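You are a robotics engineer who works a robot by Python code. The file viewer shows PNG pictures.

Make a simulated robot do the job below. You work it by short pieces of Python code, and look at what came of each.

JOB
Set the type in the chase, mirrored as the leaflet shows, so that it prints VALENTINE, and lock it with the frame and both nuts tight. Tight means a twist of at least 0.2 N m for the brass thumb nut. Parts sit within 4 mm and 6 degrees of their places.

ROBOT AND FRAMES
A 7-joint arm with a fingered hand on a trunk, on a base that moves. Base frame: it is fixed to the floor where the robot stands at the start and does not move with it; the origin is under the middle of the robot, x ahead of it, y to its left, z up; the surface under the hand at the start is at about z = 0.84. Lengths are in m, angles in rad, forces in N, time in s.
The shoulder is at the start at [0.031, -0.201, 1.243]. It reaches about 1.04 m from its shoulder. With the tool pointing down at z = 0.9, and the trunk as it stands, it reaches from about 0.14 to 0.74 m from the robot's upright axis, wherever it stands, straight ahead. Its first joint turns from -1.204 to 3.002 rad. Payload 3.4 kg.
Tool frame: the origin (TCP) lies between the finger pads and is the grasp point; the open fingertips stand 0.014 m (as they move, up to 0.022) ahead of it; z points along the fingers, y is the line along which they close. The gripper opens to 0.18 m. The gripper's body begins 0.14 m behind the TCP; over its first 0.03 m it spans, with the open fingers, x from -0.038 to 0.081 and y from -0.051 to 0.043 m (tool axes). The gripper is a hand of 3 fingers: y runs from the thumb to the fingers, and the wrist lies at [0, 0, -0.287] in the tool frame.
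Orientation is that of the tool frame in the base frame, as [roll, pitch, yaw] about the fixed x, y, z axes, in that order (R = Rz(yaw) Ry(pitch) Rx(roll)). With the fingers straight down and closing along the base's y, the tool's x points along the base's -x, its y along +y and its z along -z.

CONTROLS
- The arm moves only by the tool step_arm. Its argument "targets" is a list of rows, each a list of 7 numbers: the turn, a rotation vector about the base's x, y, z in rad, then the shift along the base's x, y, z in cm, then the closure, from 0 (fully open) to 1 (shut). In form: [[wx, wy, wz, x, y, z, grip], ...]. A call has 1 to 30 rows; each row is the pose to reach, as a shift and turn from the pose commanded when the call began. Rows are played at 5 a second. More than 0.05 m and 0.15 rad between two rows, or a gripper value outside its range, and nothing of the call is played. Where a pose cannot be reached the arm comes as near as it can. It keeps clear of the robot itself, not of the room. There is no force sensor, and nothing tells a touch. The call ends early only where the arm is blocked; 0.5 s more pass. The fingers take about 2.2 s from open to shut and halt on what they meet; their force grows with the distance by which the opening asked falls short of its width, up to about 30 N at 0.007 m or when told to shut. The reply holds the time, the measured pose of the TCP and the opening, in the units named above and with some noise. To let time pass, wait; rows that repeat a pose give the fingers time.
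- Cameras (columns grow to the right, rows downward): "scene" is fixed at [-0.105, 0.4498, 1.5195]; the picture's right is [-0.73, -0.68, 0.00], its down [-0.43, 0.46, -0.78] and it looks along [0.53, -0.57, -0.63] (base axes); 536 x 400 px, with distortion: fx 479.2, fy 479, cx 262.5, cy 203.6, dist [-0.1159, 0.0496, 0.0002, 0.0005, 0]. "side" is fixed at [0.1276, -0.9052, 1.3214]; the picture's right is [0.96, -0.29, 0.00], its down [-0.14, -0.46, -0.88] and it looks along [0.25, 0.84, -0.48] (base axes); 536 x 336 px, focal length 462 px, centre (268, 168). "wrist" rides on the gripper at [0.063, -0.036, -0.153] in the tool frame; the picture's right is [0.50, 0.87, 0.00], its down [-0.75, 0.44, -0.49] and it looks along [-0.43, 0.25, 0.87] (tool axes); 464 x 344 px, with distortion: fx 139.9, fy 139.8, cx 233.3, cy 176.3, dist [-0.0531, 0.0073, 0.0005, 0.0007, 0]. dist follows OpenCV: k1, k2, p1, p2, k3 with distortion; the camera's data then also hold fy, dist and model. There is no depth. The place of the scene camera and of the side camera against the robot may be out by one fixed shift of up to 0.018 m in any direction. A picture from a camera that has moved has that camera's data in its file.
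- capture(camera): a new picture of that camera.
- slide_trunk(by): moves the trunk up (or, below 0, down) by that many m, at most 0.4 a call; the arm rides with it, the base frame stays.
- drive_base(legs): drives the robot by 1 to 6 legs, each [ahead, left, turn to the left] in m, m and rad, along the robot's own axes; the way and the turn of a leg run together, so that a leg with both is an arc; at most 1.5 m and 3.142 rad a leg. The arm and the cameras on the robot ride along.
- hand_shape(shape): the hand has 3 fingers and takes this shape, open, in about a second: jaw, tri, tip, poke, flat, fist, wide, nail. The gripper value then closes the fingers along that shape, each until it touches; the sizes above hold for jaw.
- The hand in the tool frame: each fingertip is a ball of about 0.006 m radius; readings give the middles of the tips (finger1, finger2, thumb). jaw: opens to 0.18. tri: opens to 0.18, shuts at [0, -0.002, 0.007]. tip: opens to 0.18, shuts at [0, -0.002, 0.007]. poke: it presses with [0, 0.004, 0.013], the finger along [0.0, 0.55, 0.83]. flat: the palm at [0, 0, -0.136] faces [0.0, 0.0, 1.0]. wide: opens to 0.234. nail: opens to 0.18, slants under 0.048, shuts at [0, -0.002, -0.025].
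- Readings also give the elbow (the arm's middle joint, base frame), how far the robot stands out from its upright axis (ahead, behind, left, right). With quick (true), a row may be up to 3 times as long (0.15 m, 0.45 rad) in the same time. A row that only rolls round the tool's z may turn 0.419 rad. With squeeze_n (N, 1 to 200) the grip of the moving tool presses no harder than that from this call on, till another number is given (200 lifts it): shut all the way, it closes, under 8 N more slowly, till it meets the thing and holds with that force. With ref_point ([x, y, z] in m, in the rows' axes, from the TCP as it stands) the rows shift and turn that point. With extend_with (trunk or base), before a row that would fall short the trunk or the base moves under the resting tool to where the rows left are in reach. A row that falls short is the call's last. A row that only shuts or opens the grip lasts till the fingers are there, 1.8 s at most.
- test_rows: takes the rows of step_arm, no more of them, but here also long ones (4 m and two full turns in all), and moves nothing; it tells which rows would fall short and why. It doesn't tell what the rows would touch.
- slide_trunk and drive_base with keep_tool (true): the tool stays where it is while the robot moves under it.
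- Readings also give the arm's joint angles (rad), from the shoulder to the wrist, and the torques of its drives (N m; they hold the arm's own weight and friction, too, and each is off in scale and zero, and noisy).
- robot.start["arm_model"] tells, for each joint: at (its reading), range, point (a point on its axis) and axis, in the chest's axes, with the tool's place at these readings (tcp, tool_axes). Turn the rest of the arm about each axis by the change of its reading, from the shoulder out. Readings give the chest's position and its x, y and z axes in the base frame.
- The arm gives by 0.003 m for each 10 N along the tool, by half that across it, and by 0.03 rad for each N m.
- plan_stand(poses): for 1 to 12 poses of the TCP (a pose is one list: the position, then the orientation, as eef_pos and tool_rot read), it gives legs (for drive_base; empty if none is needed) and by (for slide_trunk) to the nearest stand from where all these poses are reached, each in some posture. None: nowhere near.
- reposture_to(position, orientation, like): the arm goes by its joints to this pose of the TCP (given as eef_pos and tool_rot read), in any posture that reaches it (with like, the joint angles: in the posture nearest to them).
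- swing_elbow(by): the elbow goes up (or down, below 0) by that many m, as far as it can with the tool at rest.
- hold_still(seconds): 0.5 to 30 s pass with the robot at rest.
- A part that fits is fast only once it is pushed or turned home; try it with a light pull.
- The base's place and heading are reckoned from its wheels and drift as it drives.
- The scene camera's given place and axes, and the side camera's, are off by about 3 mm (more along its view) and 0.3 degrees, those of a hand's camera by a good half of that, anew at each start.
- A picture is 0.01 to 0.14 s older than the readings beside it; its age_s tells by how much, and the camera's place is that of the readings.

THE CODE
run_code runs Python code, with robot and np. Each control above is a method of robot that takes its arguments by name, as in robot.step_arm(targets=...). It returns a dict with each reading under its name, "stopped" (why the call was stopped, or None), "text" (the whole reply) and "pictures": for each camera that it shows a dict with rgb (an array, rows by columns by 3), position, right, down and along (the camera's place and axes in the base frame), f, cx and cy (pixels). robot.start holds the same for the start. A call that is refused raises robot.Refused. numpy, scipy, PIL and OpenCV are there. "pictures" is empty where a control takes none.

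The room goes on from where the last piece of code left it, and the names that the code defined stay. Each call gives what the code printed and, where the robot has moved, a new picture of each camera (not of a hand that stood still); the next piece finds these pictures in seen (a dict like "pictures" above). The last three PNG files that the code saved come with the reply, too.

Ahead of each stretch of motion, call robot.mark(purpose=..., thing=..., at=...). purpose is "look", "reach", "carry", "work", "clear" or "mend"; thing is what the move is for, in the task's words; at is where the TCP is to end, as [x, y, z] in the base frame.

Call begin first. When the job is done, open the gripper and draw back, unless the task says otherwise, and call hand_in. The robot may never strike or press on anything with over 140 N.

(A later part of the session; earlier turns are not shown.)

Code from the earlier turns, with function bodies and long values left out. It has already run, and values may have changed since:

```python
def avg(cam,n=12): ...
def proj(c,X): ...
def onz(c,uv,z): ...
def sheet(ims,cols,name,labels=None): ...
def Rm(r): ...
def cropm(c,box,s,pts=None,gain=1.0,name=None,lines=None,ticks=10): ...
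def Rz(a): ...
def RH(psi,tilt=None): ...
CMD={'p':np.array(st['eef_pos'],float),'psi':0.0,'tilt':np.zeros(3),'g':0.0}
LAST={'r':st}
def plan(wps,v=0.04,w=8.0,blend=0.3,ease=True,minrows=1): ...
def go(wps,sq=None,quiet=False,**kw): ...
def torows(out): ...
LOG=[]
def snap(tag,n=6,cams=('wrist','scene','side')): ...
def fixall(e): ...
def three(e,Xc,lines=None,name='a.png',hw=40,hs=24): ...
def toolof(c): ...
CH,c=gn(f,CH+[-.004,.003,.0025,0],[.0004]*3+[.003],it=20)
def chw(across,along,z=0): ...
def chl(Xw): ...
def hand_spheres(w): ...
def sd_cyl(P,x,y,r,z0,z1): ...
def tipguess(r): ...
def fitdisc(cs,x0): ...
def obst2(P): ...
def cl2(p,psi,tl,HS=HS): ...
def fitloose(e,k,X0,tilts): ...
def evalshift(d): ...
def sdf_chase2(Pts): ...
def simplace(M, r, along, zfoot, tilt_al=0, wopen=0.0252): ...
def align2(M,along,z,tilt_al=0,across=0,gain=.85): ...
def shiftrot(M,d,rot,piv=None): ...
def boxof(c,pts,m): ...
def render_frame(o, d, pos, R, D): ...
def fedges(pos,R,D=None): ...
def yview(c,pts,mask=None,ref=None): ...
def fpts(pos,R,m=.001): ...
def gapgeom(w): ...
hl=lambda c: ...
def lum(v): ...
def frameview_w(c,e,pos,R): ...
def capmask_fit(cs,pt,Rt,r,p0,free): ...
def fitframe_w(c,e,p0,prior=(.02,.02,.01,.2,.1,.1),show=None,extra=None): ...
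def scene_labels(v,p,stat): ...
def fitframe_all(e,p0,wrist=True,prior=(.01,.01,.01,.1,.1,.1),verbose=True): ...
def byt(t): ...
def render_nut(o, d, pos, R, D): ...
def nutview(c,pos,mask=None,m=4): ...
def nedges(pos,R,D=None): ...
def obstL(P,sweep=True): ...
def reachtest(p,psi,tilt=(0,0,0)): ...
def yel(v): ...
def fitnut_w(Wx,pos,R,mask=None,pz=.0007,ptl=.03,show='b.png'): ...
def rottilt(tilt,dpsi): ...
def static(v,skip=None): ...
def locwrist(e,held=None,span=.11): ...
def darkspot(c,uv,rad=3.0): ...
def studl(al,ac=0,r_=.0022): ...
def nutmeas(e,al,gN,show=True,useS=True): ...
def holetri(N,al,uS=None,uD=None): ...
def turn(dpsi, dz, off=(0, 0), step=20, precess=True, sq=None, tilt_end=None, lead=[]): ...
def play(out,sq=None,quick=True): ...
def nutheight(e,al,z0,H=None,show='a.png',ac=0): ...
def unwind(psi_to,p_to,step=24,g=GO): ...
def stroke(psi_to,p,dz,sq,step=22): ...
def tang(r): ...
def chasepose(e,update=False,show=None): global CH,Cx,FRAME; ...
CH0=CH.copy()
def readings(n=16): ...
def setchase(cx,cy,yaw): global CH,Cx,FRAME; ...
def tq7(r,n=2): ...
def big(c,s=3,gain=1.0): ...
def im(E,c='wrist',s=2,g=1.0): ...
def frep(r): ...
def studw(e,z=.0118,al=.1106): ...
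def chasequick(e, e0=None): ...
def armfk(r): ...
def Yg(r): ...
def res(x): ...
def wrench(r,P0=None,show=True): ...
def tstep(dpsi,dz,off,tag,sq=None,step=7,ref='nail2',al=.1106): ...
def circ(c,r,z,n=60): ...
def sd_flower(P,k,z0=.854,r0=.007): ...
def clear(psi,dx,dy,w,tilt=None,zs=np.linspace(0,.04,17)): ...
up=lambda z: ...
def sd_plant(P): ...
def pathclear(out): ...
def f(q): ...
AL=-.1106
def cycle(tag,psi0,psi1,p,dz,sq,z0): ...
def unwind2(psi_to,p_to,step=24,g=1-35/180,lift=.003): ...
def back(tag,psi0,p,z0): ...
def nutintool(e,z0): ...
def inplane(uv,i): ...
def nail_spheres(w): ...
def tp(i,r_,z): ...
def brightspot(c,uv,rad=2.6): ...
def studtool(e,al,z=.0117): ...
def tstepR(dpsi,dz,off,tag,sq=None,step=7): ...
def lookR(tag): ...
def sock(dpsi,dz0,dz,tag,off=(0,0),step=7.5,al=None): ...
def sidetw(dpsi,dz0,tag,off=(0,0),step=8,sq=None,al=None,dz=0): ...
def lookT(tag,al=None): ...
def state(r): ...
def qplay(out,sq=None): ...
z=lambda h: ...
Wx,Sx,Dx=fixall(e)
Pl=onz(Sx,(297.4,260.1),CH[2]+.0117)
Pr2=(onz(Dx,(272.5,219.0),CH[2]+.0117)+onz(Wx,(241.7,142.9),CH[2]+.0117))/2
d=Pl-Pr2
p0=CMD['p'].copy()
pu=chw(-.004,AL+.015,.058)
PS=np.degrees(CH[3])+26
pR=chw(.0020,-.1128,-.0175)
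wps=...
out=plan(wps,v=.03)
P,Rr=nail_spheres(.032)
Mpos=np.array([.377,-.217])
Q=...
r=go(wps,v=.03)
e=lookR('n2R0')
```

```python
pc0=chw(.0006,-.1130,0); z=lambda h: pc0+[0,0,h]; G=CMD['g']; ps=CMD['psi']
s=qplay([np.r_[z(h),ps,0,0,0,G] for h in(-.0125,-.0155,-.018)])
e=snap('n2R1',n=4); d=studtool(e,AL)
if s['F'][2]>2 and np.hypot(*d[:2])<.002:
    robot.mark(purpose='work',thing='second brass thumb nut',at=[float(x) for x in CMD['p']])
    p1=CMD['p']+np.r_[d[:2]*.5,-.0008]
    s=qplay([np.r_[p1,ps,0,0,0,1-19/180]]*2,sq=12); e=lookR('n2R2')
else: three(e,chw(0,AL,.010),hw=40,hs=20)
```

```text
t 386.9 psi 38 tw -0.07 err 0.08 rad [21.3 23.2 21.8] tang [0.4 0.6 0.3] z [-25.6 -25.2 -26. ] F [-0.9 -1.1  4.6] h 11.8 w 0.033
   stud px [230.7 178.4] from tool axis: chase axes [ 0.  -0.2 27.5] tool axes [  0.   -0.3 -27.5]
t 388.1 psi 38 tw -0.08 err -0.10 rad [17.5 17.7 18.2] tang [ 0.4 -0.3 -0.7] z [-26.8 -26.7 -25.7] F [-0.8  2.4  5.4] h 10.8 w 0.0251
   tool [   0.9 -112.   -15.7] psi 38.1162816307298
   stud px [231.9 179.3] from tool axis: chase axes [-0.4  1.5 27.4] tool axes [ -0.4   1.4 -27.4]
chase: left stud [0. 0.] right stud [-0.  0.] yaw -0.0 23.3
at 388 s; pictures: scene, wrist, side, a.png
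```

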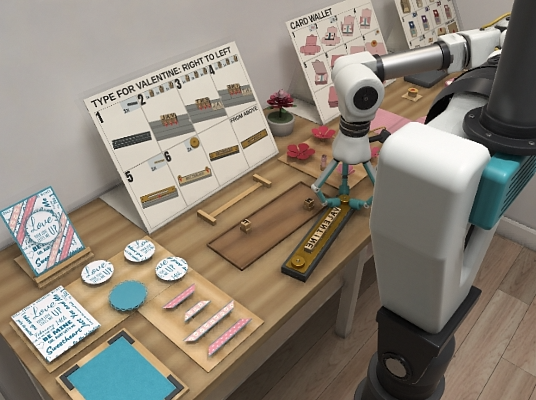

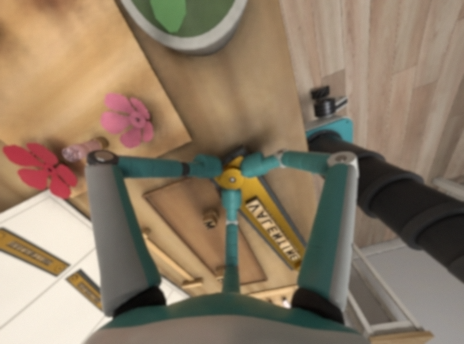

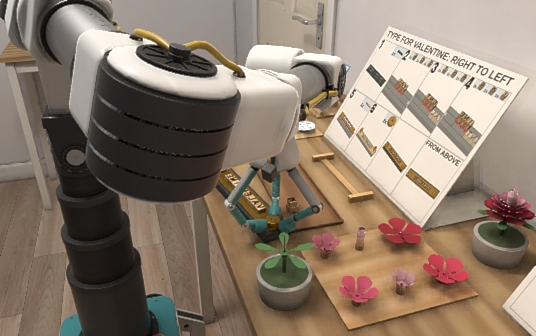

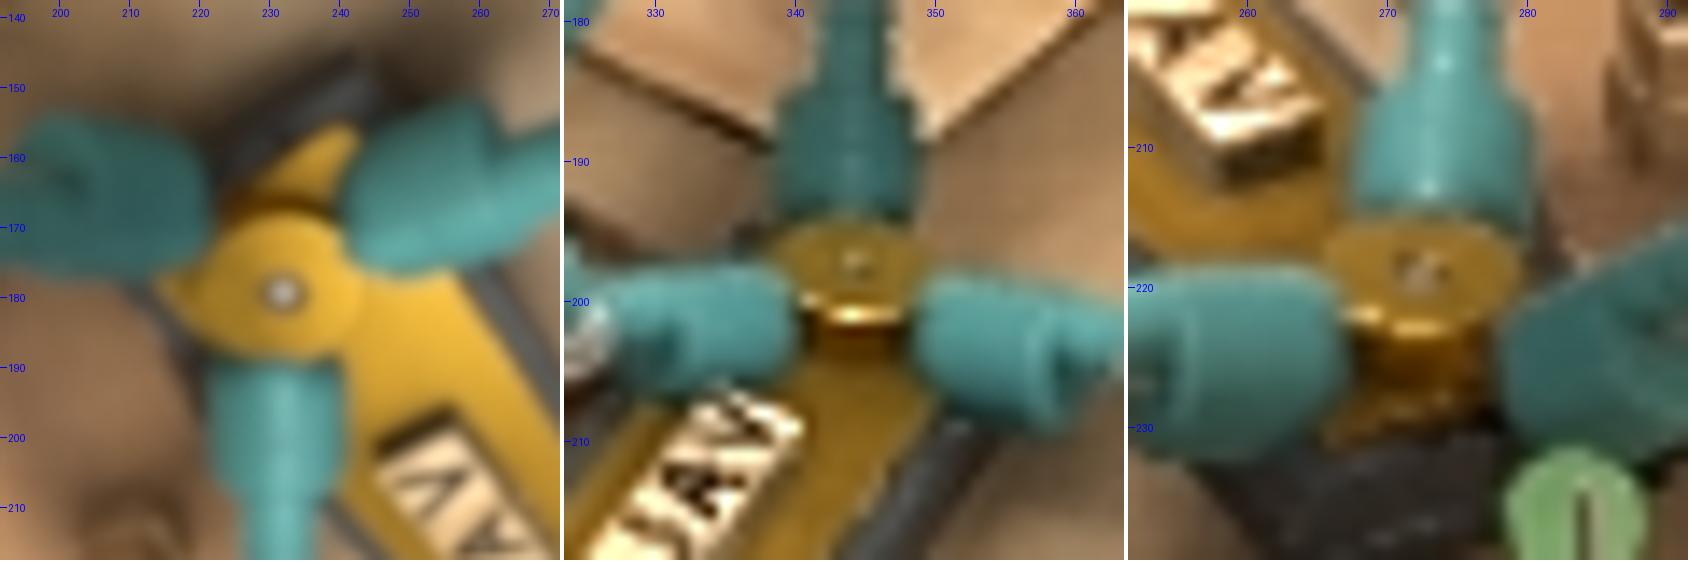

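```python
ZT=-.0265
def poseN(st,dpsi=0,off=(0,0),d=(0,0,0),lean_=0):
    p,psi,tl=st[:3].copy(),st[3],st[4:7].copy()
    if lean_:
        a=np.array([0,.0085,ZT]); piv=p+RH(psi,tl)@a; th=np.radians(psi-90); tl=tl+lean_*np.cross([0,0,1.],[np.cos(th),np.sin(th),0]); p=piv-RH(psi,tl)@a
    a=np.array([off[0],off[1],ZT]); piv=p+RH(psi,tl)@a; psi2=psi+dpsi; tl2=Rz(np.radians(dpsi))@tl
    return np.r_[piv+np.array(d)-RH(psi2,tl2)@a,psi2,tl2,st[7]]
cur=lambda: np.r_[CMD['p'],CMD['psi'],CMD['tilt'],CMD['g']]
def bad(s): return s['rad'][2]<14.2 or s['z'][2]<-29 or s['w']<.0225 or s['rad'].mean()<14.8
def releaseN(al,pcen):
    st=cur(); a=np.array([0,0,ZT]); G=1-35/180; o=[]
    for f_,h in((.5,.0025),(1,.004),(1,.012),(1,.024)):
        tl=st[4:7]*(1-f_); piv=st[:3]+RH(st[3],st[4:7])@a; piv=piv+np.r_[(pcen-piv)[:2]*f_,h]; o.append(np.r_[piv-RH(st[3],tl)@a,st[3],tl,G])
    return qplay(o,sq=14)
def tighten(al,psi_min,target=.36,sq=20,off=(0,-.003)):
    pcen=CMD['p'].copy(); hist=[]
    k1=poseN(cur(),lean_=2.5,d=(0,0,-.0004)); k2=poseN(k1,-6,off); k3=poseN(k2,-6,off); s=qplay([k1,k2,k3],sq=sq); hist.append(s)
    while not bad(s) and s['tw']<target and CMD['psi']-8>=psi_min:
        F=RH(CMD['psi'])@np.r_[s['F'][:2],0]; n=np.linalg.norm(F); sh=-F/n*max(0,n-3)*.00022 if n>3 else np.zeros(3)
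        k1=poseN(cur(),-4,off,d=sh*.5); k2=poseN(k1,-4,off,d=sh*.5); s=qplay([k1,k2]); hist.append(s)
    robot.mark(purpose='clear',thing='brass thumb nut',at=[float(x) for x in pcen+[0,0,.024]])
    releaseN(al,pcen); return hist
hist=tighten(AL,np.degrees(CH[3])-30)
e=lookR('n2R3'); print(nutheight(e,AL,.0118,show=None))
```

```text
t 389.2 psi 26 tw -0.01 err 0.22 rad [16.2 15.1 15.9] tang [-2.4 -2.3  0.5] z [-27.5 -27.3 -27.5] F [-0.4  3.1  6.3] h 11.9 w 0.0245
t 390.1 psi 18 tw 0.14 err 0.48 rad [16.2 15.1 15.9] tang [-2.4 -2.3  0.5] z [-27.5 -27.3 -27.5] F [-2.7  2.8  7.9] h 11.8 w 0.0243
t 391.2 psi 10 tw 0.27 err 0.57 rad [17.1 15.2 15.9] tang [-1.   0.5  0.5] z [-26.8 -27.  -27.5] F [0.3 4.4 7.8] h 10.6 w 0.0239
t 392.1 psi 2 tw 0.38 err 0.61 rad [18.3 15.2 15.9] tang [0.3 0.5 0.5] z [-26.8 -27.  -27.5] F [0.5 5.2 7.6] h 11.8 w 0.0238
t 393.5 psi 2 tw -0.03 err 0.09 rad [22.9 23.9 23. ] tang [-1.2 -0.4  0.1] z [-25.6 -26.2 -26.4] F [ 0.  -0.6 -1.9] h 30.2 w 0.0353
   tool [   0.4 -109.6    4.1] psi 2.1162816307298016
   stud px [230.6 170.7] from tool axis: chase axes [ 1.1 -0.3  7.6] tool axes [-1.2 -0.1 -7.6]
chase: left stud [-0.   0.1] right stud [-0.   0.1] yaw -0.0 19.1
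(array([11.65,  0.32,  0.08]), np.float64(0.759))
at 393 s; pictures: scene, wrist, side, a.png
```

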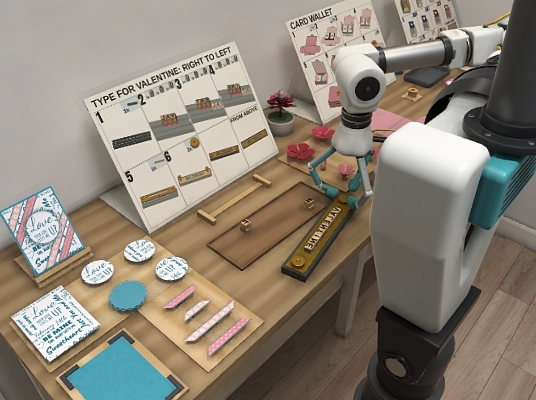

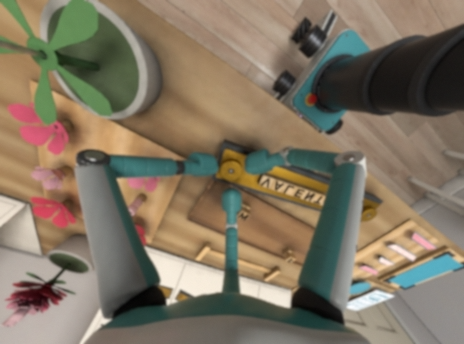

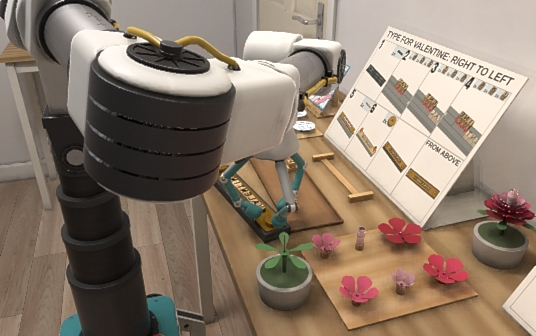

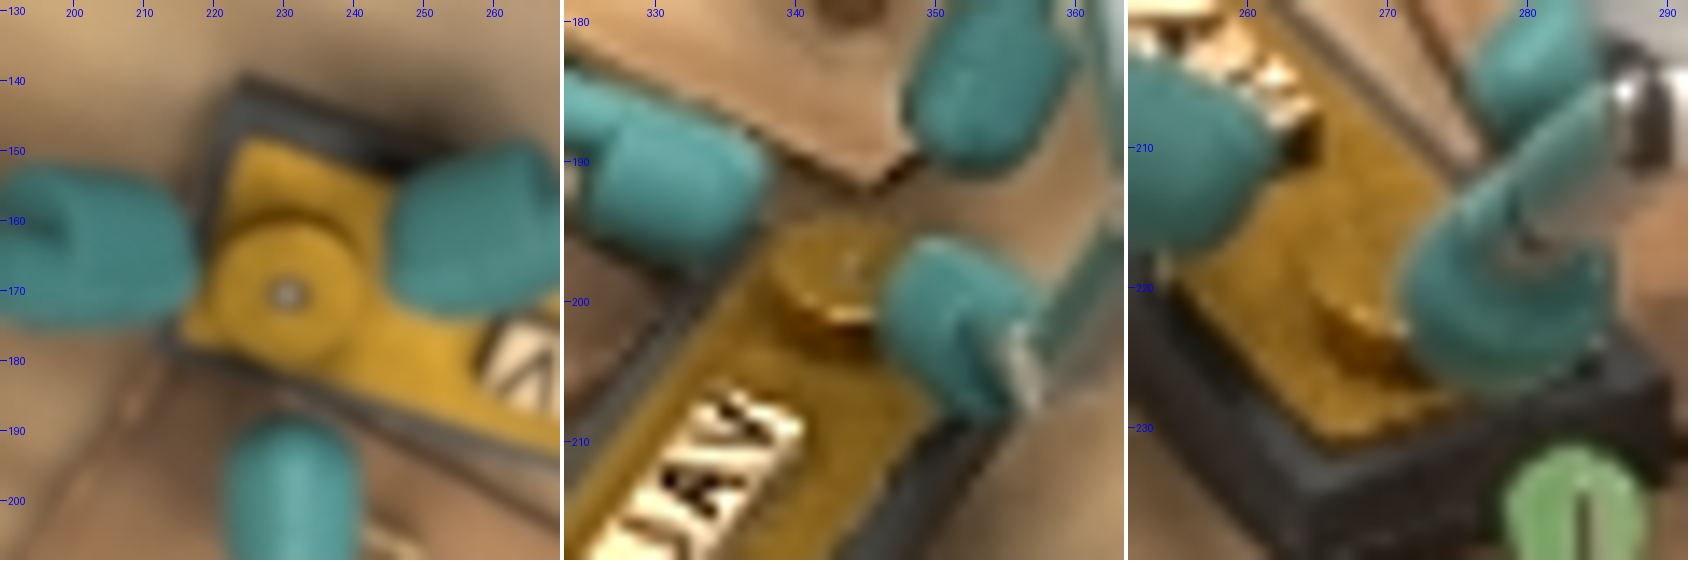

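```python
PS=np.degrees(CH[3])+146; pc0=chw(.0008,-.1124,0); z=lambda h: pc0+[0,0,h]; G=1-32/180; ps0=CMD['psi']; z0=chl(CMD['p'])[2]
out=[]; n=8; w=np.ones(n); w[0]=w[-1]=.5; S_=np.cumsum(w)/w.sum()
for a in S_: out.append(np.r_[z(z0+.003*np.sin(np.pi*a)),ps0+(PS-ps0)*a,0,0,0,G])
out+=[np.r_[z(h),PS,0,0,0,G] for h in(-.003,-.008,-.0105)]
print(robot.test_rows(targets=torows(out))['text'][:30],z0)
robot.mark(purpose='reach',thing='second brass thumb nut, to check its twist',at=[float(x) for x in z(-.016)])
r=play(out); frep(r); wrench(r); e=lookR('n3R0')
```

```text
every row is in reach
fingerti 0.004429235207394688
t 396.1 stopped None pos [0.3189, -0.2741, 0.8463] err mm [-2.2  1.   0.6] rot err deg [-0.15  0.18  0.05] w 0.0326 q [1.237, 1.353, -1.482, 2.271, -1.813, 1.419, -0.255]
   w 0.0326 rad [21.7, 22.6, 22.1] tang [-0.3, -0.6, -0.7] z [-25.3 -24.4 -24.4] tq [10.02, 5.95, 7.18, 1.92, 0.54, -0.06, -0.12]
   F base [ 0.3 -0.2  0.4] F tool [ 0.4  0.1 -0.4] cw twist -0.023 +- [0.34 0.41 0.94 0.05]
   tool [   0.4 -109.8  -10.3] psi 158.1162816307298
   stud px [231.5 176.4] from tool axis: chase axes [-0.5 -0.5 22. ] tool axes [ -0.2   0.7 -22. ]
chase: left stud [ 0. -0.] right stud [-0.  0.] yaw 0.0 24.2
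at 396 s; pictures: scene, wrist, side, a.png
```

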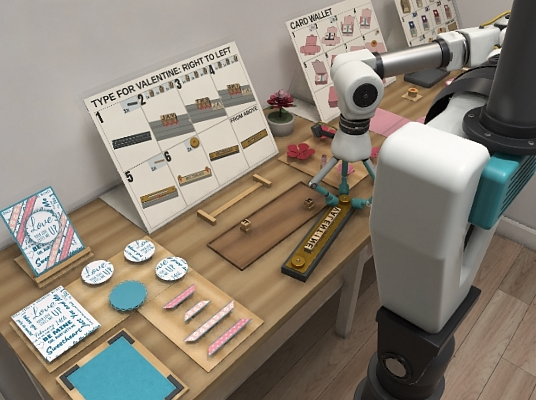

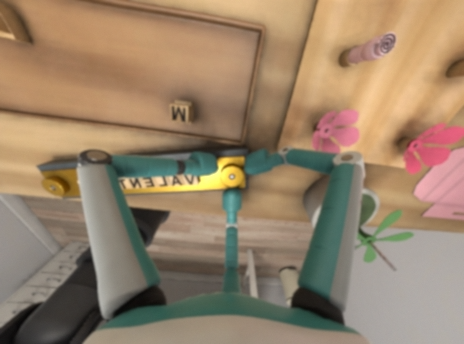

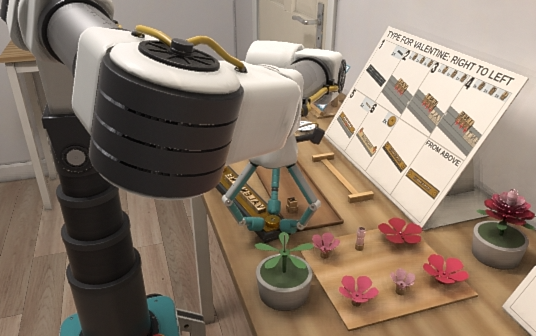

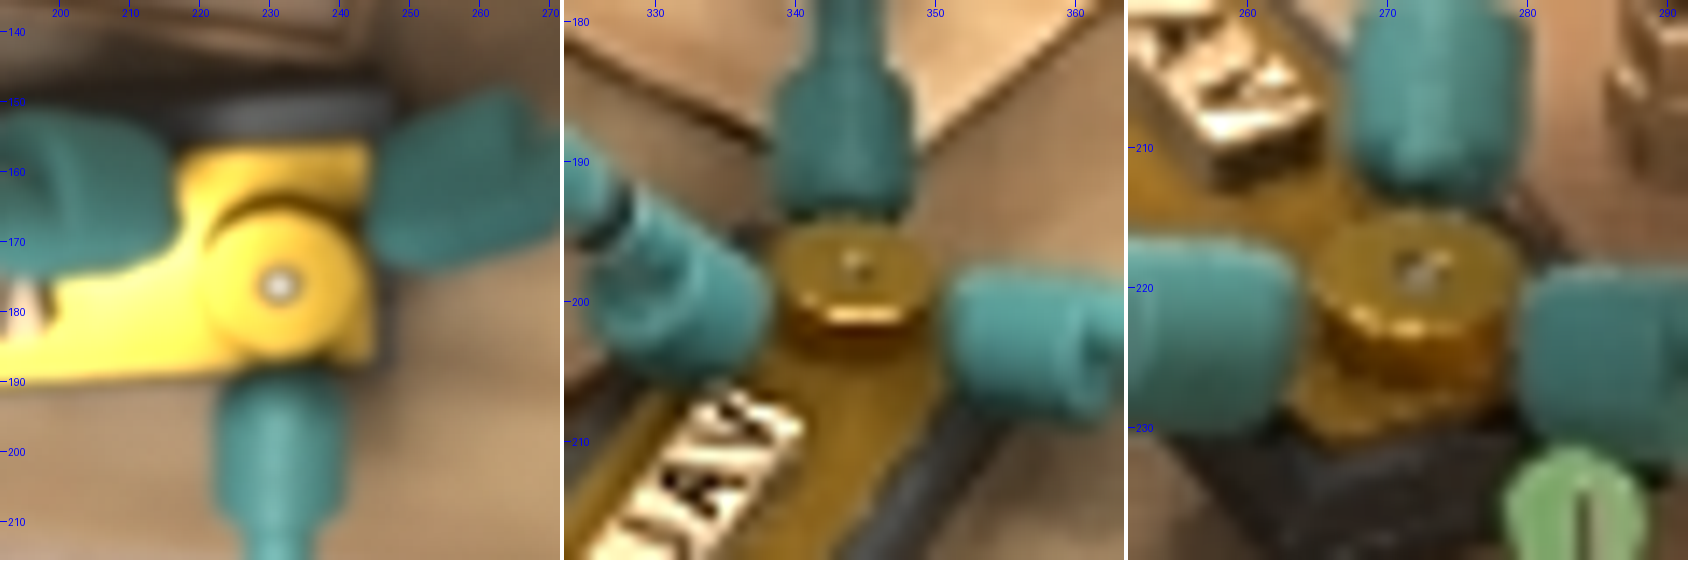

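```python
ps=CMD['psi']; print(pc0, chl(pc0)*1e3, chl(CMD['p'])*1e3)
robot.mark(purpose='reach',thing='brass thumb nut',at=[float(x) for x in pc0+[0,0,-.018]])
s=qplay([np.r_[pc0+[0,0,h],ps,0,0,0,G] for h in(-.0125,-.0155,-.018)])
print(chl(LAST['r']['eef_pos'])*1e3)
```

```text
[ 0.3211 -0.2751  0.8562] [   0.8 -112.4    0. ] [   0.8 -112.4  -10.5]
t 397.2 psi 158 tw -0.03 err 0.05 rad [22.1 22.6 21.2] tang [ 0.3 -0.6 -0.6] z [-24.6 -24.4 -26.7] F [-0.1  2.   6.6] h 11.0 w 0.033
[   1.2165 -110.3663  -14.2485]
at 397 s; pictures: scene, wrist, side
```

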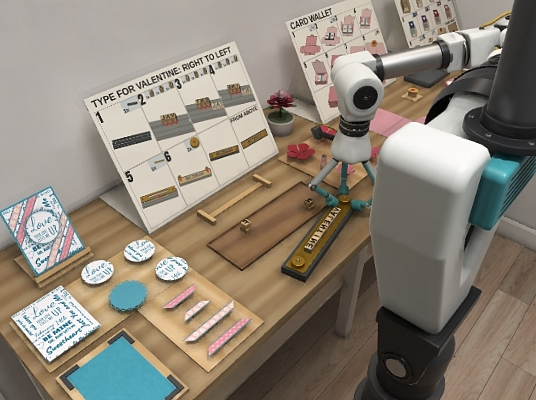

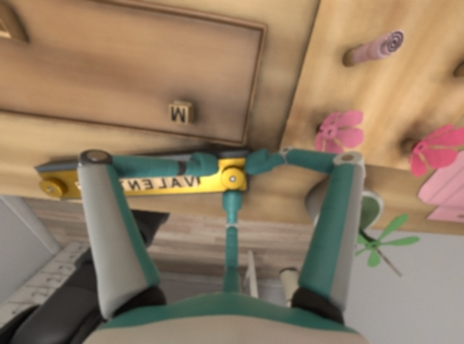

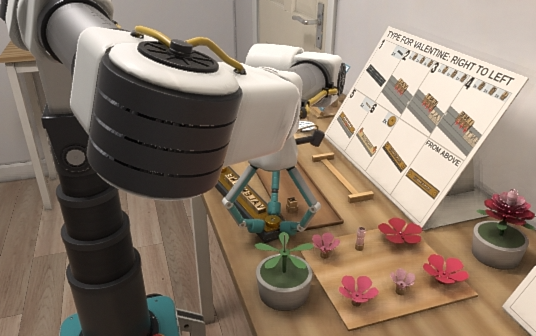

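```python
robot.mark(purpose='work',thing='brass thumb nut',at=[float(x) for x in CMD['p']])
p=CMD['p'].copy()
s=qplay([np.r_[p+[0,0,0.0],ps,0,0,0,1-19/180]]*2,sq=12)
print(chl(LAST['r']['eef_pos'])*1e3, bad(s))
```

```text
t 398.2 psi 158 tw -0.06 err -0.12 rad [17.2 12.9 15.4] tang [2.4 0.1 0.4] z [-25.5 -27.  -28.6] F [-2.8 -0.2  3.6] h 11.3 w 0.0238
[   1.2718 -112.0146  -15.7485] False
at 398 s; pictures: scene, wrist, side
```

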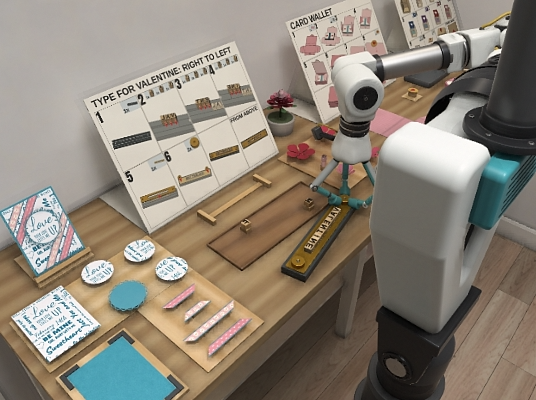

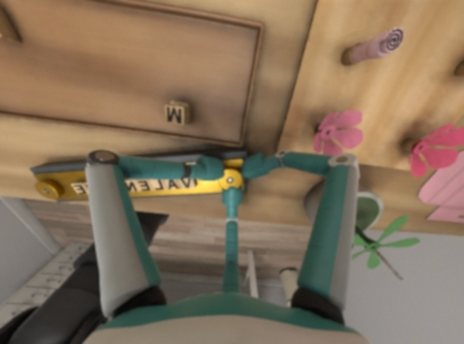

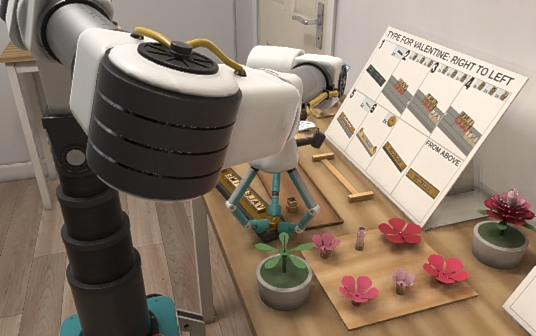

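```python
print(type(LOG),len(LOG))
try:
    print(LOG[-1].keys() if isinstance(LOG[-1],dict) else type(LOG[-1]))
except Exception as ex: print(ex)
for r in LOG[-32:]:
    r=r if isinstance(r,dict) else r[-1]
    try:
        F=np.array(r['fingertips'])*1e3; D3=np.array([[.866,.5],[-.866,.5],[0,-1]]); rad=np.array([d@f[:2] for d,f in zip(D3,F)])
        x=wrench(r,show=False)
        W=np.array([chl(np.array(r['eef_pos'])+Rm(r)@f*1e-3)*1e3 for f in F])
        print(r['time_s'],'w',r['width'],'rad',rad.round(1),'z',F[:,2].round(1),'tipH',W[:,2].round(1),'F',(Rm(r).T@x[:3]).round(1),'tw %.2f'%-x[3])
    except Exception as ex: print(ex)
from PIL import Image
im=Image.fromarray(seen['wrist']['rgb']).crop((180,135,290,220)).resize((990,765),Image.BICUBIC); im.save('/tmp/a.png')
im=Image.fromarray(seen['side']['rgb']).crop((225,190,325,260)).resize((1000,700),Image.BICUBIC); im.save('/tmp/b.png')
```

```text
<class 'list'> 159
dict_keys(['tag', 'r', 'cmd', 'wrist', 'scene', 'side'])
'fingertips'
'fingertips'
'fingertips'
'fingertips'
'fingertips'
'fingertips'
'fingertips'
'fingertips'
'fingertips'
'fingertips'
'fingertips'
'fingertips'
'fingertips'
'fingertips'
'fingertips'
'fingertips'
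'fingertips'
'fingertips'
'fingertips'
'fingertips'
'fingertips'
'fingertips'
'fingertips'
'fingertips'
'fingertips'
'fingertips'
'fingertips'
'fingertips'
'fingertips'
'fingertips'
'fingertips'
'fingertips'
at 398 s; pictures: a.png, b.png
```

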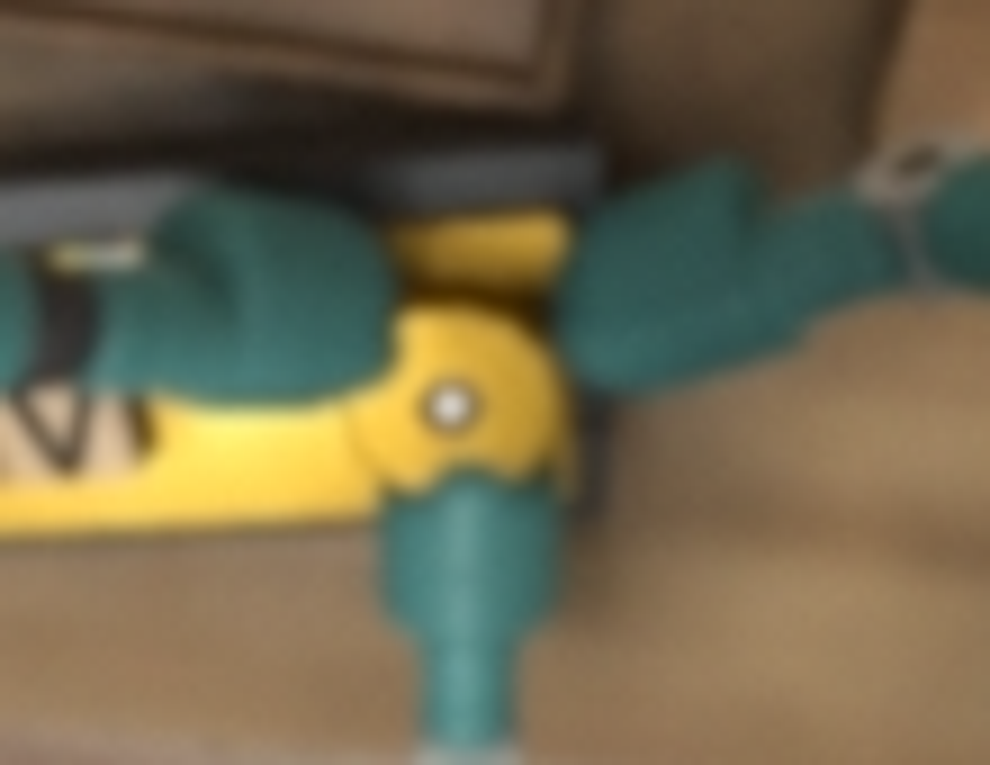

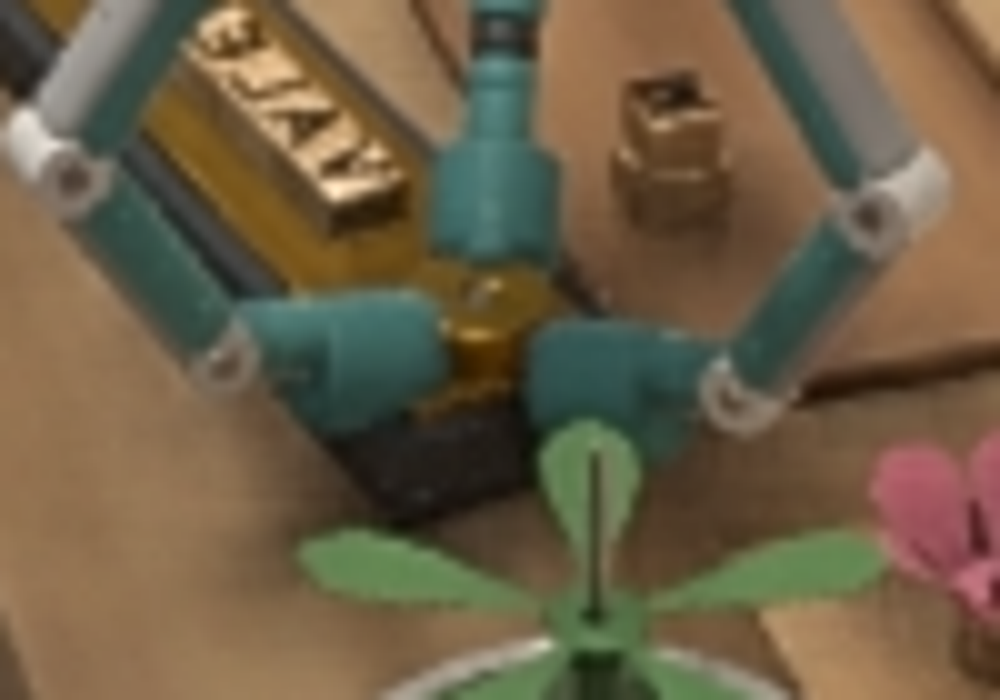

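```python
def tipinfo(r,al):
    F=np.array(r['fingertips'])*1e3; D3=np.array([[.866,.5],[-.866,.5],[0,-1]]); rad=np.array([d@f[:2] for d,f in zip(D3,F)])
    x=wrench(r,show=False)
    W=np.array([chl(np.array(r['eef_pos'])+Rm(r)@f*1e-3)*1e3 for f in F])
    rr=np.hypot(W[:,0],W[:,1]-al*1e3)
    return 't %.1f w %.4f'%(r['time_s'],r['width'])+' rad %s z %s tipH %s rr %s F %s tw %.2f'%(rad.round(1),F[:,2].round(1),W[:,2].round(1),rr.round(1),(Rm(r).T@x[:3]).round(1),-x[3])
for e in LOG[-22:]:
    try: print(e['tag'],'psi %.0f'%e['cmd']['psi'],tipinfo(e['r'],AL))
    except Exception as ex: print(e['tag'],ex)
print(tipinfo(LAST['r'],AL))
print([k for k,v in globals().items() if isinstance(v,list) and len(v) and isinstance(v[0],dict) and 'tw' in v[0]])
```

```text
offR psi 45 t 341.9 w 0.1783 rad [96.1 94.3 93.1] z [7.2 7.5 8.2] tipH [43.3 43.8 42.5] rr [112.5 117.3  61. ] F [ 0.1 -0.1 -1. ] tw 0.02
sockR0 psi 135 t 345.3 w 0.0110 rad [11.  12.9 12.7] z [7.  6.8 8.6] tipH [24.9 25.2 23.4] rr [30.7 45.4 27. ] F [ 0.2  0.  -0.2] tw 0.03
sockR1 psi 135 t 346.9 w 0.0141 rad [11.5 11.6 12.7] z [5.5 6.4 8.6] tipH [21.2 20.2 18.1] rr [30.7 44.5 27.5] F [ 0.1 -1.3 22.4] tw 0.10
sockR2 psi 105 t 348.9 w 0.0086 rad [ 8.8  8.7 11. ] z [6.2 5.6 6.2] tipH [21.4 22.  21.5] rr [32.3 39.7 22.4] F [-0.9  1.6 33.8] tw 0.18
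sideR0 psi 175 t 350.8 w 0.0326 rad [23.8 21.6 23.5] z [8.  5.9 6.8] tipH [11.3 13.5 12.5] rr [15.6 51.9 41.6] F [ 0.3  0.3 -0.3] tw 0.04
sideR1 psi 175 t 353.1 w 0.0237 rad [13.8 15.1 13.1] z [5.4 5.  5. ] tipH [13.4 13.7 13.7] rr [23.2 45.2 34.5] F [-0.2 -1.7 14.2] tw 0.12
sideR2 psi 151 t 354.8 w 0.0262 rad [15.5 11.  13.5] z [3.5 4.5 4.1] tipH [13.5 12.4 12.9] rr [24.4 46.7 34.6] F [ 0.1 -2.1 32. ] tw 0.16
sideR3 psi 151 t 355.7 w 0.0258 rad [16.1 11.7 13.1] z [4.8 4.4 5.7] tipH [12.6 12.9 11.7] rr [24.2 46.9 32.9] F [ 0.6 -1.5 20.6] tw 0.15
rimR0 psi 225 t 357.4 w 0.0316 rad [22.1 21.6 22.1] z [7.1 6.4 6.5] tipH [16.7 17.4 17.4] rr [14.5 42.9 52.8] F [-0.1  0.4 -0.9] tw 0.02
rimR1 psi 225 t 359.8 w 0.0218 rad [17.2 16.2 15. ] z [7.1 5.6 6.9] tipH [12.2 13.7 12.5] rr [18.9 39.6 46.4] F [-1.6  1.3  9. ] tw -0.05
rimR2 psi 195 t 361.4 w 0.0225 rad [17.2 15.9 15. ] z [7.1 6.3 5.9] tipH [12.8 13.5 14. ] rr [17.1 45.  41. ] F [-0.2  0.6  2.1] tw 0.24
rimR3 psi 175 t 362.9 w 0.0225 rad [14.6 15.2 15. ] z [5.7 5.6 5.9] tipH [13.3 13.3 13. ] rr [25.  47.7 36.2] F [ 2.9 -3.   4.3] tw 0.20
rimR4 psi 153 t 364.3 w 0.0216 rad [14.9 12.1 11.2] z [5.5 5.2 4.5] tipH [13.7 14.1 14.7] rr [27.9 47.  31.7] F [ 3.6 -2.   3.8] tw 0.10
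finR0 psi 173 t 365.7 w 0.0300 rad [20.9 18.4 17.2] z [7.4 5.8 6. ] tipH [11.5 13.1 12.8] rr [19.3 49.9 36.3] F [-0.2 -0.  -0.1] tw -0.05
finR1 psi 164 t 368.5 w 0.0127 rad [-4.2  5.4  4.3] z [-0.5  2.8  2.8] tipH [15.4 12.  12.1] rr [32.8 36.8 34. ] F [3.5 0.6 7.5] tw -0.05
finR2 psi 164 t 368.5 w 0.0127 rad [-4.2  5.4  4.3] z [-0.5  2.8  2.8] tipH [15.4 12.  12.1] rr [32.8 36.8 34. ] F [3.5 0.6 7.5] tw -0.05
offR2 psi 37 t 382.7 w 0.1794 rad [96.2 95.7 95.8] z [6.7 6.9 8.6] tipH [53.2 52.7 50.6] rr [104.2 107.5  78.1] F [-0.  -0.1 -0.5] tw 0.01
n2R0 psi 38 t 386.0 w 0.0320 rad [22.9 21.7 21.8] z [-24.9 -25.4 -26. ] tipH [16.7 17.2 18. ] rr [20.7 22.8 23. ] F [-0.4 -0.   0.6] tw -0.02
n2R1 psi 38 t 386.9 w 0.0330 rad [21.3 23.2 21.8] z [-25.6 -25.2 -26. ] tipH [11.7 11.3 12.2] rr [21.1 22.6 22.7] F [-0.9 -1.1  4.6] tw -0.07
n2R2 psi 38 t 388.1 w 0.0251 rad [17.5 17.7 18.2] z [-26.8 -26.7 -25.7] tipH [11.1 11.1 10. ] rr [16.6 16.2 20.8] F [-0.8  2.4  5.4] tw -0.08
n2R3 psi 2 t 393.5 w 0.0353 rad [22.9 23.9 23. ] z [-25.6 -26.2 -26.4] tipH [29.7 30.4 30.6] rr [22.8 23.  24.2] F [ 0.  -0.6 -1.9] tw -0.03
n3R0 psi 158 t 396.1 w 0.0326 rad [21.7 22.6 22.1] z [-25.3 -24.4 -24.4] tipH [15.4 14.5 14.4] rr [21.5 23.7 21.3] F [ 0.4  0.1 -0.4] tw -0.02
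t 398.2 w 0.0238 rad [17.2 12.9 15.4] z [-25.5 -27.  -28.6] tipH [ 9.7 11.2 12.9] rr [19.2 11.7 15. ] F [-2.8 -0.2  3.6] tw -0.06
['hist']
at 398 s; pictures: none, as the robot has not moved
```

```python
e=snap('n3R1',n=6)
def tipdist(e,al):
    W_=fixall(e)[0]; pt_,Rt_=toolof(W_); uv=brightspot(W_,proj(W_,chw(0,al,.0117))); P=onz(W_,uv,CH[2]+.0117); s_=Rt_.T@(P-pt_)*1e3
    F=np.array(e['r']['fingertips'])*1e3
    print(e['tag'],'stud px',uv.round(1),'stud in tool',s_.round(1),'tip dist',np.hypot(*(F[:,:2]-s_[:2]).T).round(1),'tip over nut top',(s_[2]-F[:,2]).round(1),'stud chase',(chl(P)*1e3).round(1))
for x in LOG[-6:]:
    if x['tag'][0]=='n': tipdist(x,AL)
for x in LOG:
    if x['tag'].lower().startswith('n') and 'L' in x['tag']: 
        print(x['tag'],'psi',x['cmd']['psi'],tipinfo(x['r'],.1106))
three(e,chw(0,AL,.010),hw=40,hs=20)
```

```text
n2R0 stud px [231.9 174.3] stud in tool [  1.7   0.  -20.9] tip dist [21.4 23.2 21.9] tip over nut top [4.  4.5 5.1] stud chase [   0.2 -110.3   11.7]
n2R1 stud px [230.7 178.4] stud in tool [  0.   -0.3 -27.5] tip dist [21.4 23.4 21.5] tip over nut top [-1.9 -2.3 -1.5] stud chase [   0.7 -112.4   11.7]
n2R2 stud px [231.9 179.3] stud in tool [ -0.4   1.4 -27.4] tip dist [17.1 16.7 19.6] tip over nut top [-0.6 -0.7 -1.7] stud chase [   0.6 -110.5   11.7]
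n2R3 stud px [230.6 170.7] stud in tool [-1.2 -0.1 -7.6] tip dist [24.  23.  22.9] tip over nut top [18.  18.6 18.8] stud chase [   1.6 -109.9   11.7]
n3R0 stud px [231.5 176.4] stud in tool [ -0.2   0.7 -22. ] tip dist [21.5 22.1 22.8] tip over nut top [3.3 2.4 2.4] stud chase [  -0.  -110.3   11.7]
n3R1 stud px [229.7 179.7] stud in tool [ -1.6  -0.6 -27.8] tip dist [19.1 11.9 14.9] tip over nut top [-2.3 -0.8  0.8] stud chase [   0.  -110.6   11.7]
nailL1 psi 212.0 t 269.6 w 0.0311 rad [22.3 22.6 22.5] z [-25.2 -25.4 -24.3] tipH [14.2 14.5 13.4] rr [22.4 26.3 19.5] F [ 0.1 -0.3  1.1] tw -0.07
nailL2 psi 212.0 t 270.1 w 0.0311 rad [22.3 22.6 22.5] z [-25.2 -25.4 -24.3] tipH [11.4 11.7 10.6] rr [23.4 27.3 17.9] F [ 0.  -0.   1.9] tw -0.05
nailL3 psi 212.0 t 270.8 w 0.0313 rad [21.8 22.6 22.5] z [-25.3 -25.4 -24.3] tipH [11.1 11.3 10.2] rr [20.9 28.8 18.7] F [-0.3  0.4  2.4] tw 0.06
nailL4 psi 212.0 t 271.7 w 0.0268 rad [17.1 17.1 19. ] z [-26.7 -26.8 -25.6] tipH [11.2 11.4 10.2] rr [17.7 20.3 15.9] F [-0.6  2.6 -0.3] tw -0.09
nailL5 psi 200.0 t 272.9 w 0.0263 rad [16.6 15.2 18.4] z [-26.6 -28.1 -26.9] tipH [11.  12.4 11.3] rr [15.6 22.3 14.2] F [-2.6  1.  -3. ] tw 0.04
nailL6 psi 186.0 t 274.0 w 0.0250 rad [16.9 15.2 16.9] z [-27.1 -28.1 -26.7] tipH [11.4 12.4 11.1] rr [16.8 21.2 12.2] F [-6.2  3.   4.9] tw 0.22
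nailL7 psi 174.0 t 275.0 w 0.0250 rad [16.9 14.8 16.9] z [-27.1 -27.4 -26.7] tipH [10.  10.3  9.7] rr [17.  19.3 12.8] F [-4.3  5.7  3.3] tw 0.48
at 398 s; pictures: a.png
```

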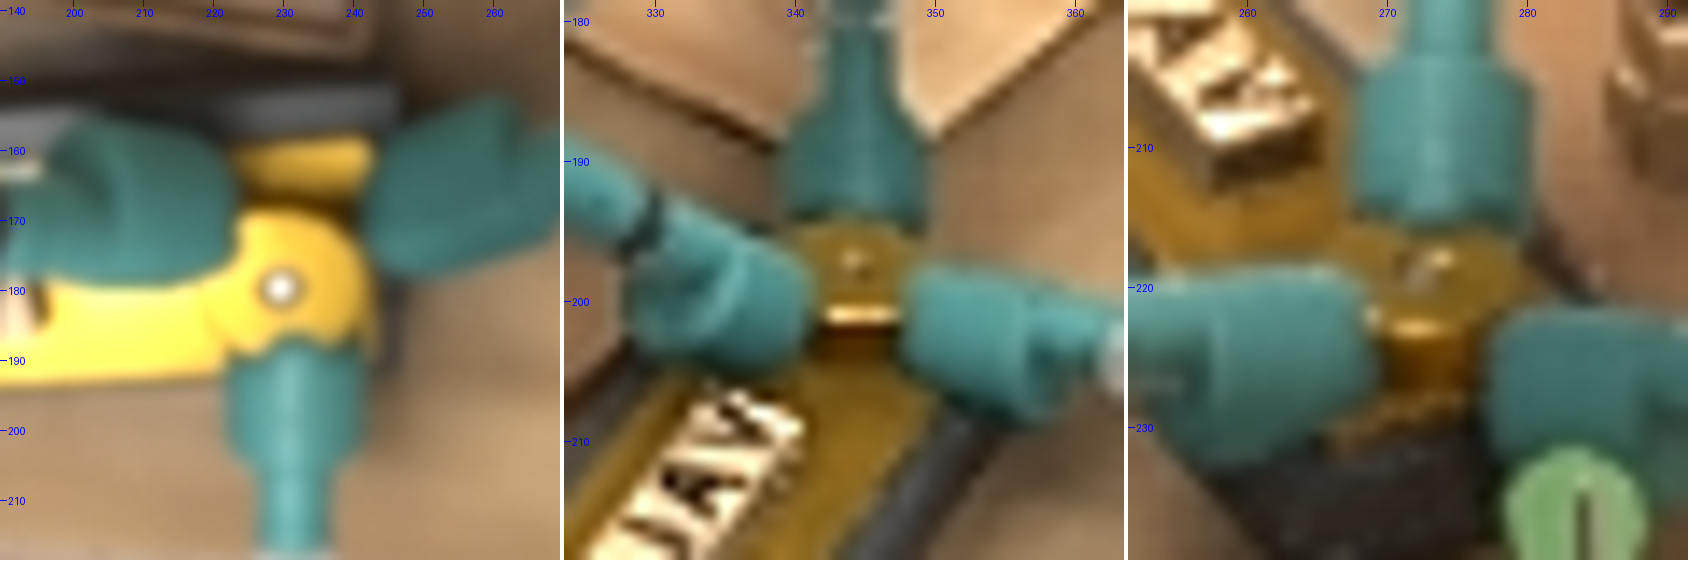

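```python
for s_ in hist: print({k:(np.round(v,2) if not isinstance(v,float) else round(v,3)) for k,v in s_.items()})
for x in LOG:
    if x['tag'].startswith(('nailL','rimR','rimL')):
        F=np.array(x['r']['fingertips'])*1e3; D3=np.array([[.866,.5],[-.866,.5],[0,-1]]); tg=np.array([d[0]*f[1]-d[1]*f[0] for d,f in zip(D3,F)])
        print(x['tag'],'tang',tg.round(1),'tw %.2f'%-wrench(x['r'],show=False)[3])
print([x['tag'] for x in LOG[-75:]])
print(LAST['r']['text'])
```

```text
{'rad': array([16.16, 15.06, 15.9 ]), 'tg': array([-2.4 , -2.28,  0.5 ]), 'z': array([-27.5, -27.3, -27.5]), 'F': array([-0.38,  3.07,  6.33]), 'tw': np.float64(-0.01), 'err': np.float64(0.216), 'h': np.float64(11.885), 'w': 0.025}
{'rad': array([16.16, 15.06, 15.9 ]), 'tg': array([-2.4 , -2.28,  0.5 ]), 'z': array([-27.5, -27.3, -27.5]), 'F': array([-2.66,  2.82,  7.86]), 'tw': np.float64(0.138), 'err': np.float64(0.481), 'h': np.float64(11.785), 'w': 0.024}
{'rad': array([17.1, 15.2, 15.9]), 'tg': array([-0.98,  0.46,  0.5 ]), 'z': array([-26.8, -27. , -27.5]), 'F': array([0.29, 4.41, 7.81]), 'tw': np.float64(0.275), 'err': np.float64(0.574), 'h': np.float64(10.552), 'w': 0.024}
{'rad': array([18.3, 15.2, 15.9]), 'tg': array([0.29, 0.46, 0.5 ]), 'z': array([-26.8, -27. , -27.5]), 'F': array([0.47, 5.2 , 7.59]), 'tw': np.float64(0.375), 'err': np.float64(0.61), 'h': np.float64(11.752), 'w': 0.024}
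nailL1 tang [ 0.3 -0.3 -0.9] tw -0.07
nailL2 tang [ 0.3 -0.3 -0.9] tw -0.05
nailL3 tang [-1.2 -0.3 -0.9] tw 0.06
nailL4 tang [ 0.9 -0.8  0.3] tw -0.09
nailL5 tang [-2.3 -2.9  0. ] tw 0.04
nailL6 tang [-5.  -2.9  0.1] tw 0.22
nailL7 tang [-5.  -0.6  0.1] tw 0.48
rimR0 tang [ 0.7 -0.9  0. ] tw 0.02
rimR1 tang [-0.1 -0.6  0.4] tw -0.05
rimR2 tang [-0.1 -1.2  0.9] tw 0.24
rimR3 tang [3.3 0.1 0.9] tw 0.20
rimR4 tang [-1.1 -3.3  0.6] tw 0.10
['gripNL', 'liftNL', 'hoverNL', 'hoverNL2', 'onNL', 'onNL2', 'turnL1', 'backL1', 'turnL2', 'turnL3', 'turnL4', 'turnL5', 'tightL1', 'tightL2', 'offL', 'lowL', 'twL1', 'nail1', 'nail2', 'nailL1', 'nailL2', 'nailL3', 'nailL4', 'nailL5', 'nailL6', 'nailL7', 'relNL', 'overNR', 'atNR', 'gripNR', 'liftNR', 'hoverNR', 'hoverNR2', 'onNR', 'turnR1', 'turnR2b', 'turnR2', 'turnR3b', 'turnR3', 'turnR4b', 'gripR4', 'turnR4a', 'turnR4', 'nailR0', 'nailR1', 'nailR2', 'nailR3', 'nailR4', 'nailR5', 'nailR6', 'nailR7', 'nailR7b', 'offR', 'sockR0', 'sockR1', 'sockR2', 'sideR0', 'sideR1', 'sideR2', 'sideR3', 'rimR0', 'rimR1', 'rimR2', 'rimR3', 'rimR4', 'finR0', 'finR1', 'finR2', 'offR2', 'n2R0', 'n2R1', 'n2R2', 'n2R3', 'n3R0', 'n3R1']
time_s: 398.2
eef_pos: [0.3215, -0.2746, 0.8405]
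tool_rot: [-3.137, 0.0, -0.384]
width: 0.0238
shape: nail
fingertips: [[0.0137, 0.0107, -0.0255], [-0.0112, 0.0064, -0.027], [0.0004, -0.0154, -0.0286]]
joint angles: [1.225, 1.354, -1.487, 2.264, -1.826, 1.401, -0.26]
joint torques: [8.16, 5.92, 5.0, 3.31, 1.02, 0.05, -0.15]
elbow: [0.1378, -0.57, 1.1983]
joints allow a turn about the tool's z of: [3.142, -2.618]
trunk travel left (down, up): [-0.345, 0.197]
robot x, y, heading: [0.0033, -0.0034, 0.0]
stands out: [0.426, 0.256, 0.238, 0.65]
chest position: [0.0145, -0.0068, 1.2393]
chest axes: [[0.9992, 0.0002, -0.0409], [0.0, 1.0, 0.0054], [0.0409, -0.0054, 0.9992]]
at 398 s; pictures: none, as the robot has not moved
```

```python
def leanto(st,utool,deg,d=(0,0,0)):
    p,psi,tl=st[:3].copy(),st[3],st[4:7].copy(); a=np.array([0,0,ZT]); piv=p+RH(psi,tl)@a; u=RH(psi)@np.r_[utool,0]
    tl=tl+deg*np.cross([0,0,1.],u); return np.r_[piv+np.array(d)-RH(psi,tl)@a,psi,tl,st[7]]
def bad2(s): return s['rad'].mean()<13.6 or s['w']<.0215 or s['z'].min()<-30.5
def shot(tag):
    e={'tag':tag,'r':LAST['r'],'cmd':dict(CMD)}; p=avg('wrist',1); p.pop('r'); e['wrist']=p; e['scene']=LOG[-1]['scene']; e['side']=LOG[-1]['side']; LOG.append(e); return e
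pcen=CMD['p'].copy(); off=(0,-.003); hist2=[]; shots=[]
robot.mark(purpose='work',thing='brass thumb nut',at=[float(x) for x in pcen])
k1=leanto(cur(),[-.866,-.5],3,d=(0,0,-.0005)); k2=poseN(k1,-6,off); k3=poseN(k2,-6,off)
s=qplay([k1,k2,k3],sq=20); hist2.append(s); shots.append(shot('n3T0'))
psi_min=np.degrees(CH[3])+92
while not bad2(s) and s['tw']<.38 and CMD['psi']-8>=psi_min:
    F=RH(CMD['psi'])@np.r_[s['F'][:2],0]; n=np.linalg.norm(F); sh=-F/n*max(0,n-3)*.00022 if n>3 else np.zeros(3)
    k1=poseN(cur(),-4,off,d=sh*.5); k2=poseN(k1,-4,off,d=sh*.5); s=qplay([k1,k2]); hist2.append(s); shots.append(shot('n3T%d'%len(shots)))
robot.mark(purpose='clear',thing='brass thumb nut',at=[float(x) for x in pcen+[0,0,.024]])
releaseN(AL,pcen)
for x in shots:
    try: tipdist(x,AL)
    except Exception as ex: print(ex)
sheet([cropm(x['wrist'],(195,140,270,215),6) for x in shots],3,'a.png')
```

```text
t 399.4 psi 146 tw -0.06 err 0.12 rad [15.6 14.3 14.3] tang [ 1.3 -1.2  0.9] z [-24.8 -26.  -27.5] F [-2.4  2.2  7.7] h 11.6 w 0.0192
t 401.1 psi 146 tw 0.00 err 0.25 rad [24.2 24.3 22.8] tang [-0.3  0.2  0.3] z [-25.1 -25.1 -24.8] F [-0.1  0.2 -1.7] h 31.8 w 0.0351
n3T0 stud px [231.6 178.7] stud in tool [  0.7   0.4 -28.5] tip dist [14.9 14.8 14.7] tip over nut top [-3.7 -2.5 -1. ] stud chase [   0.6 -111.5   11.7]
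at 401 s; pictures: scene, wrist, side, a.png
```

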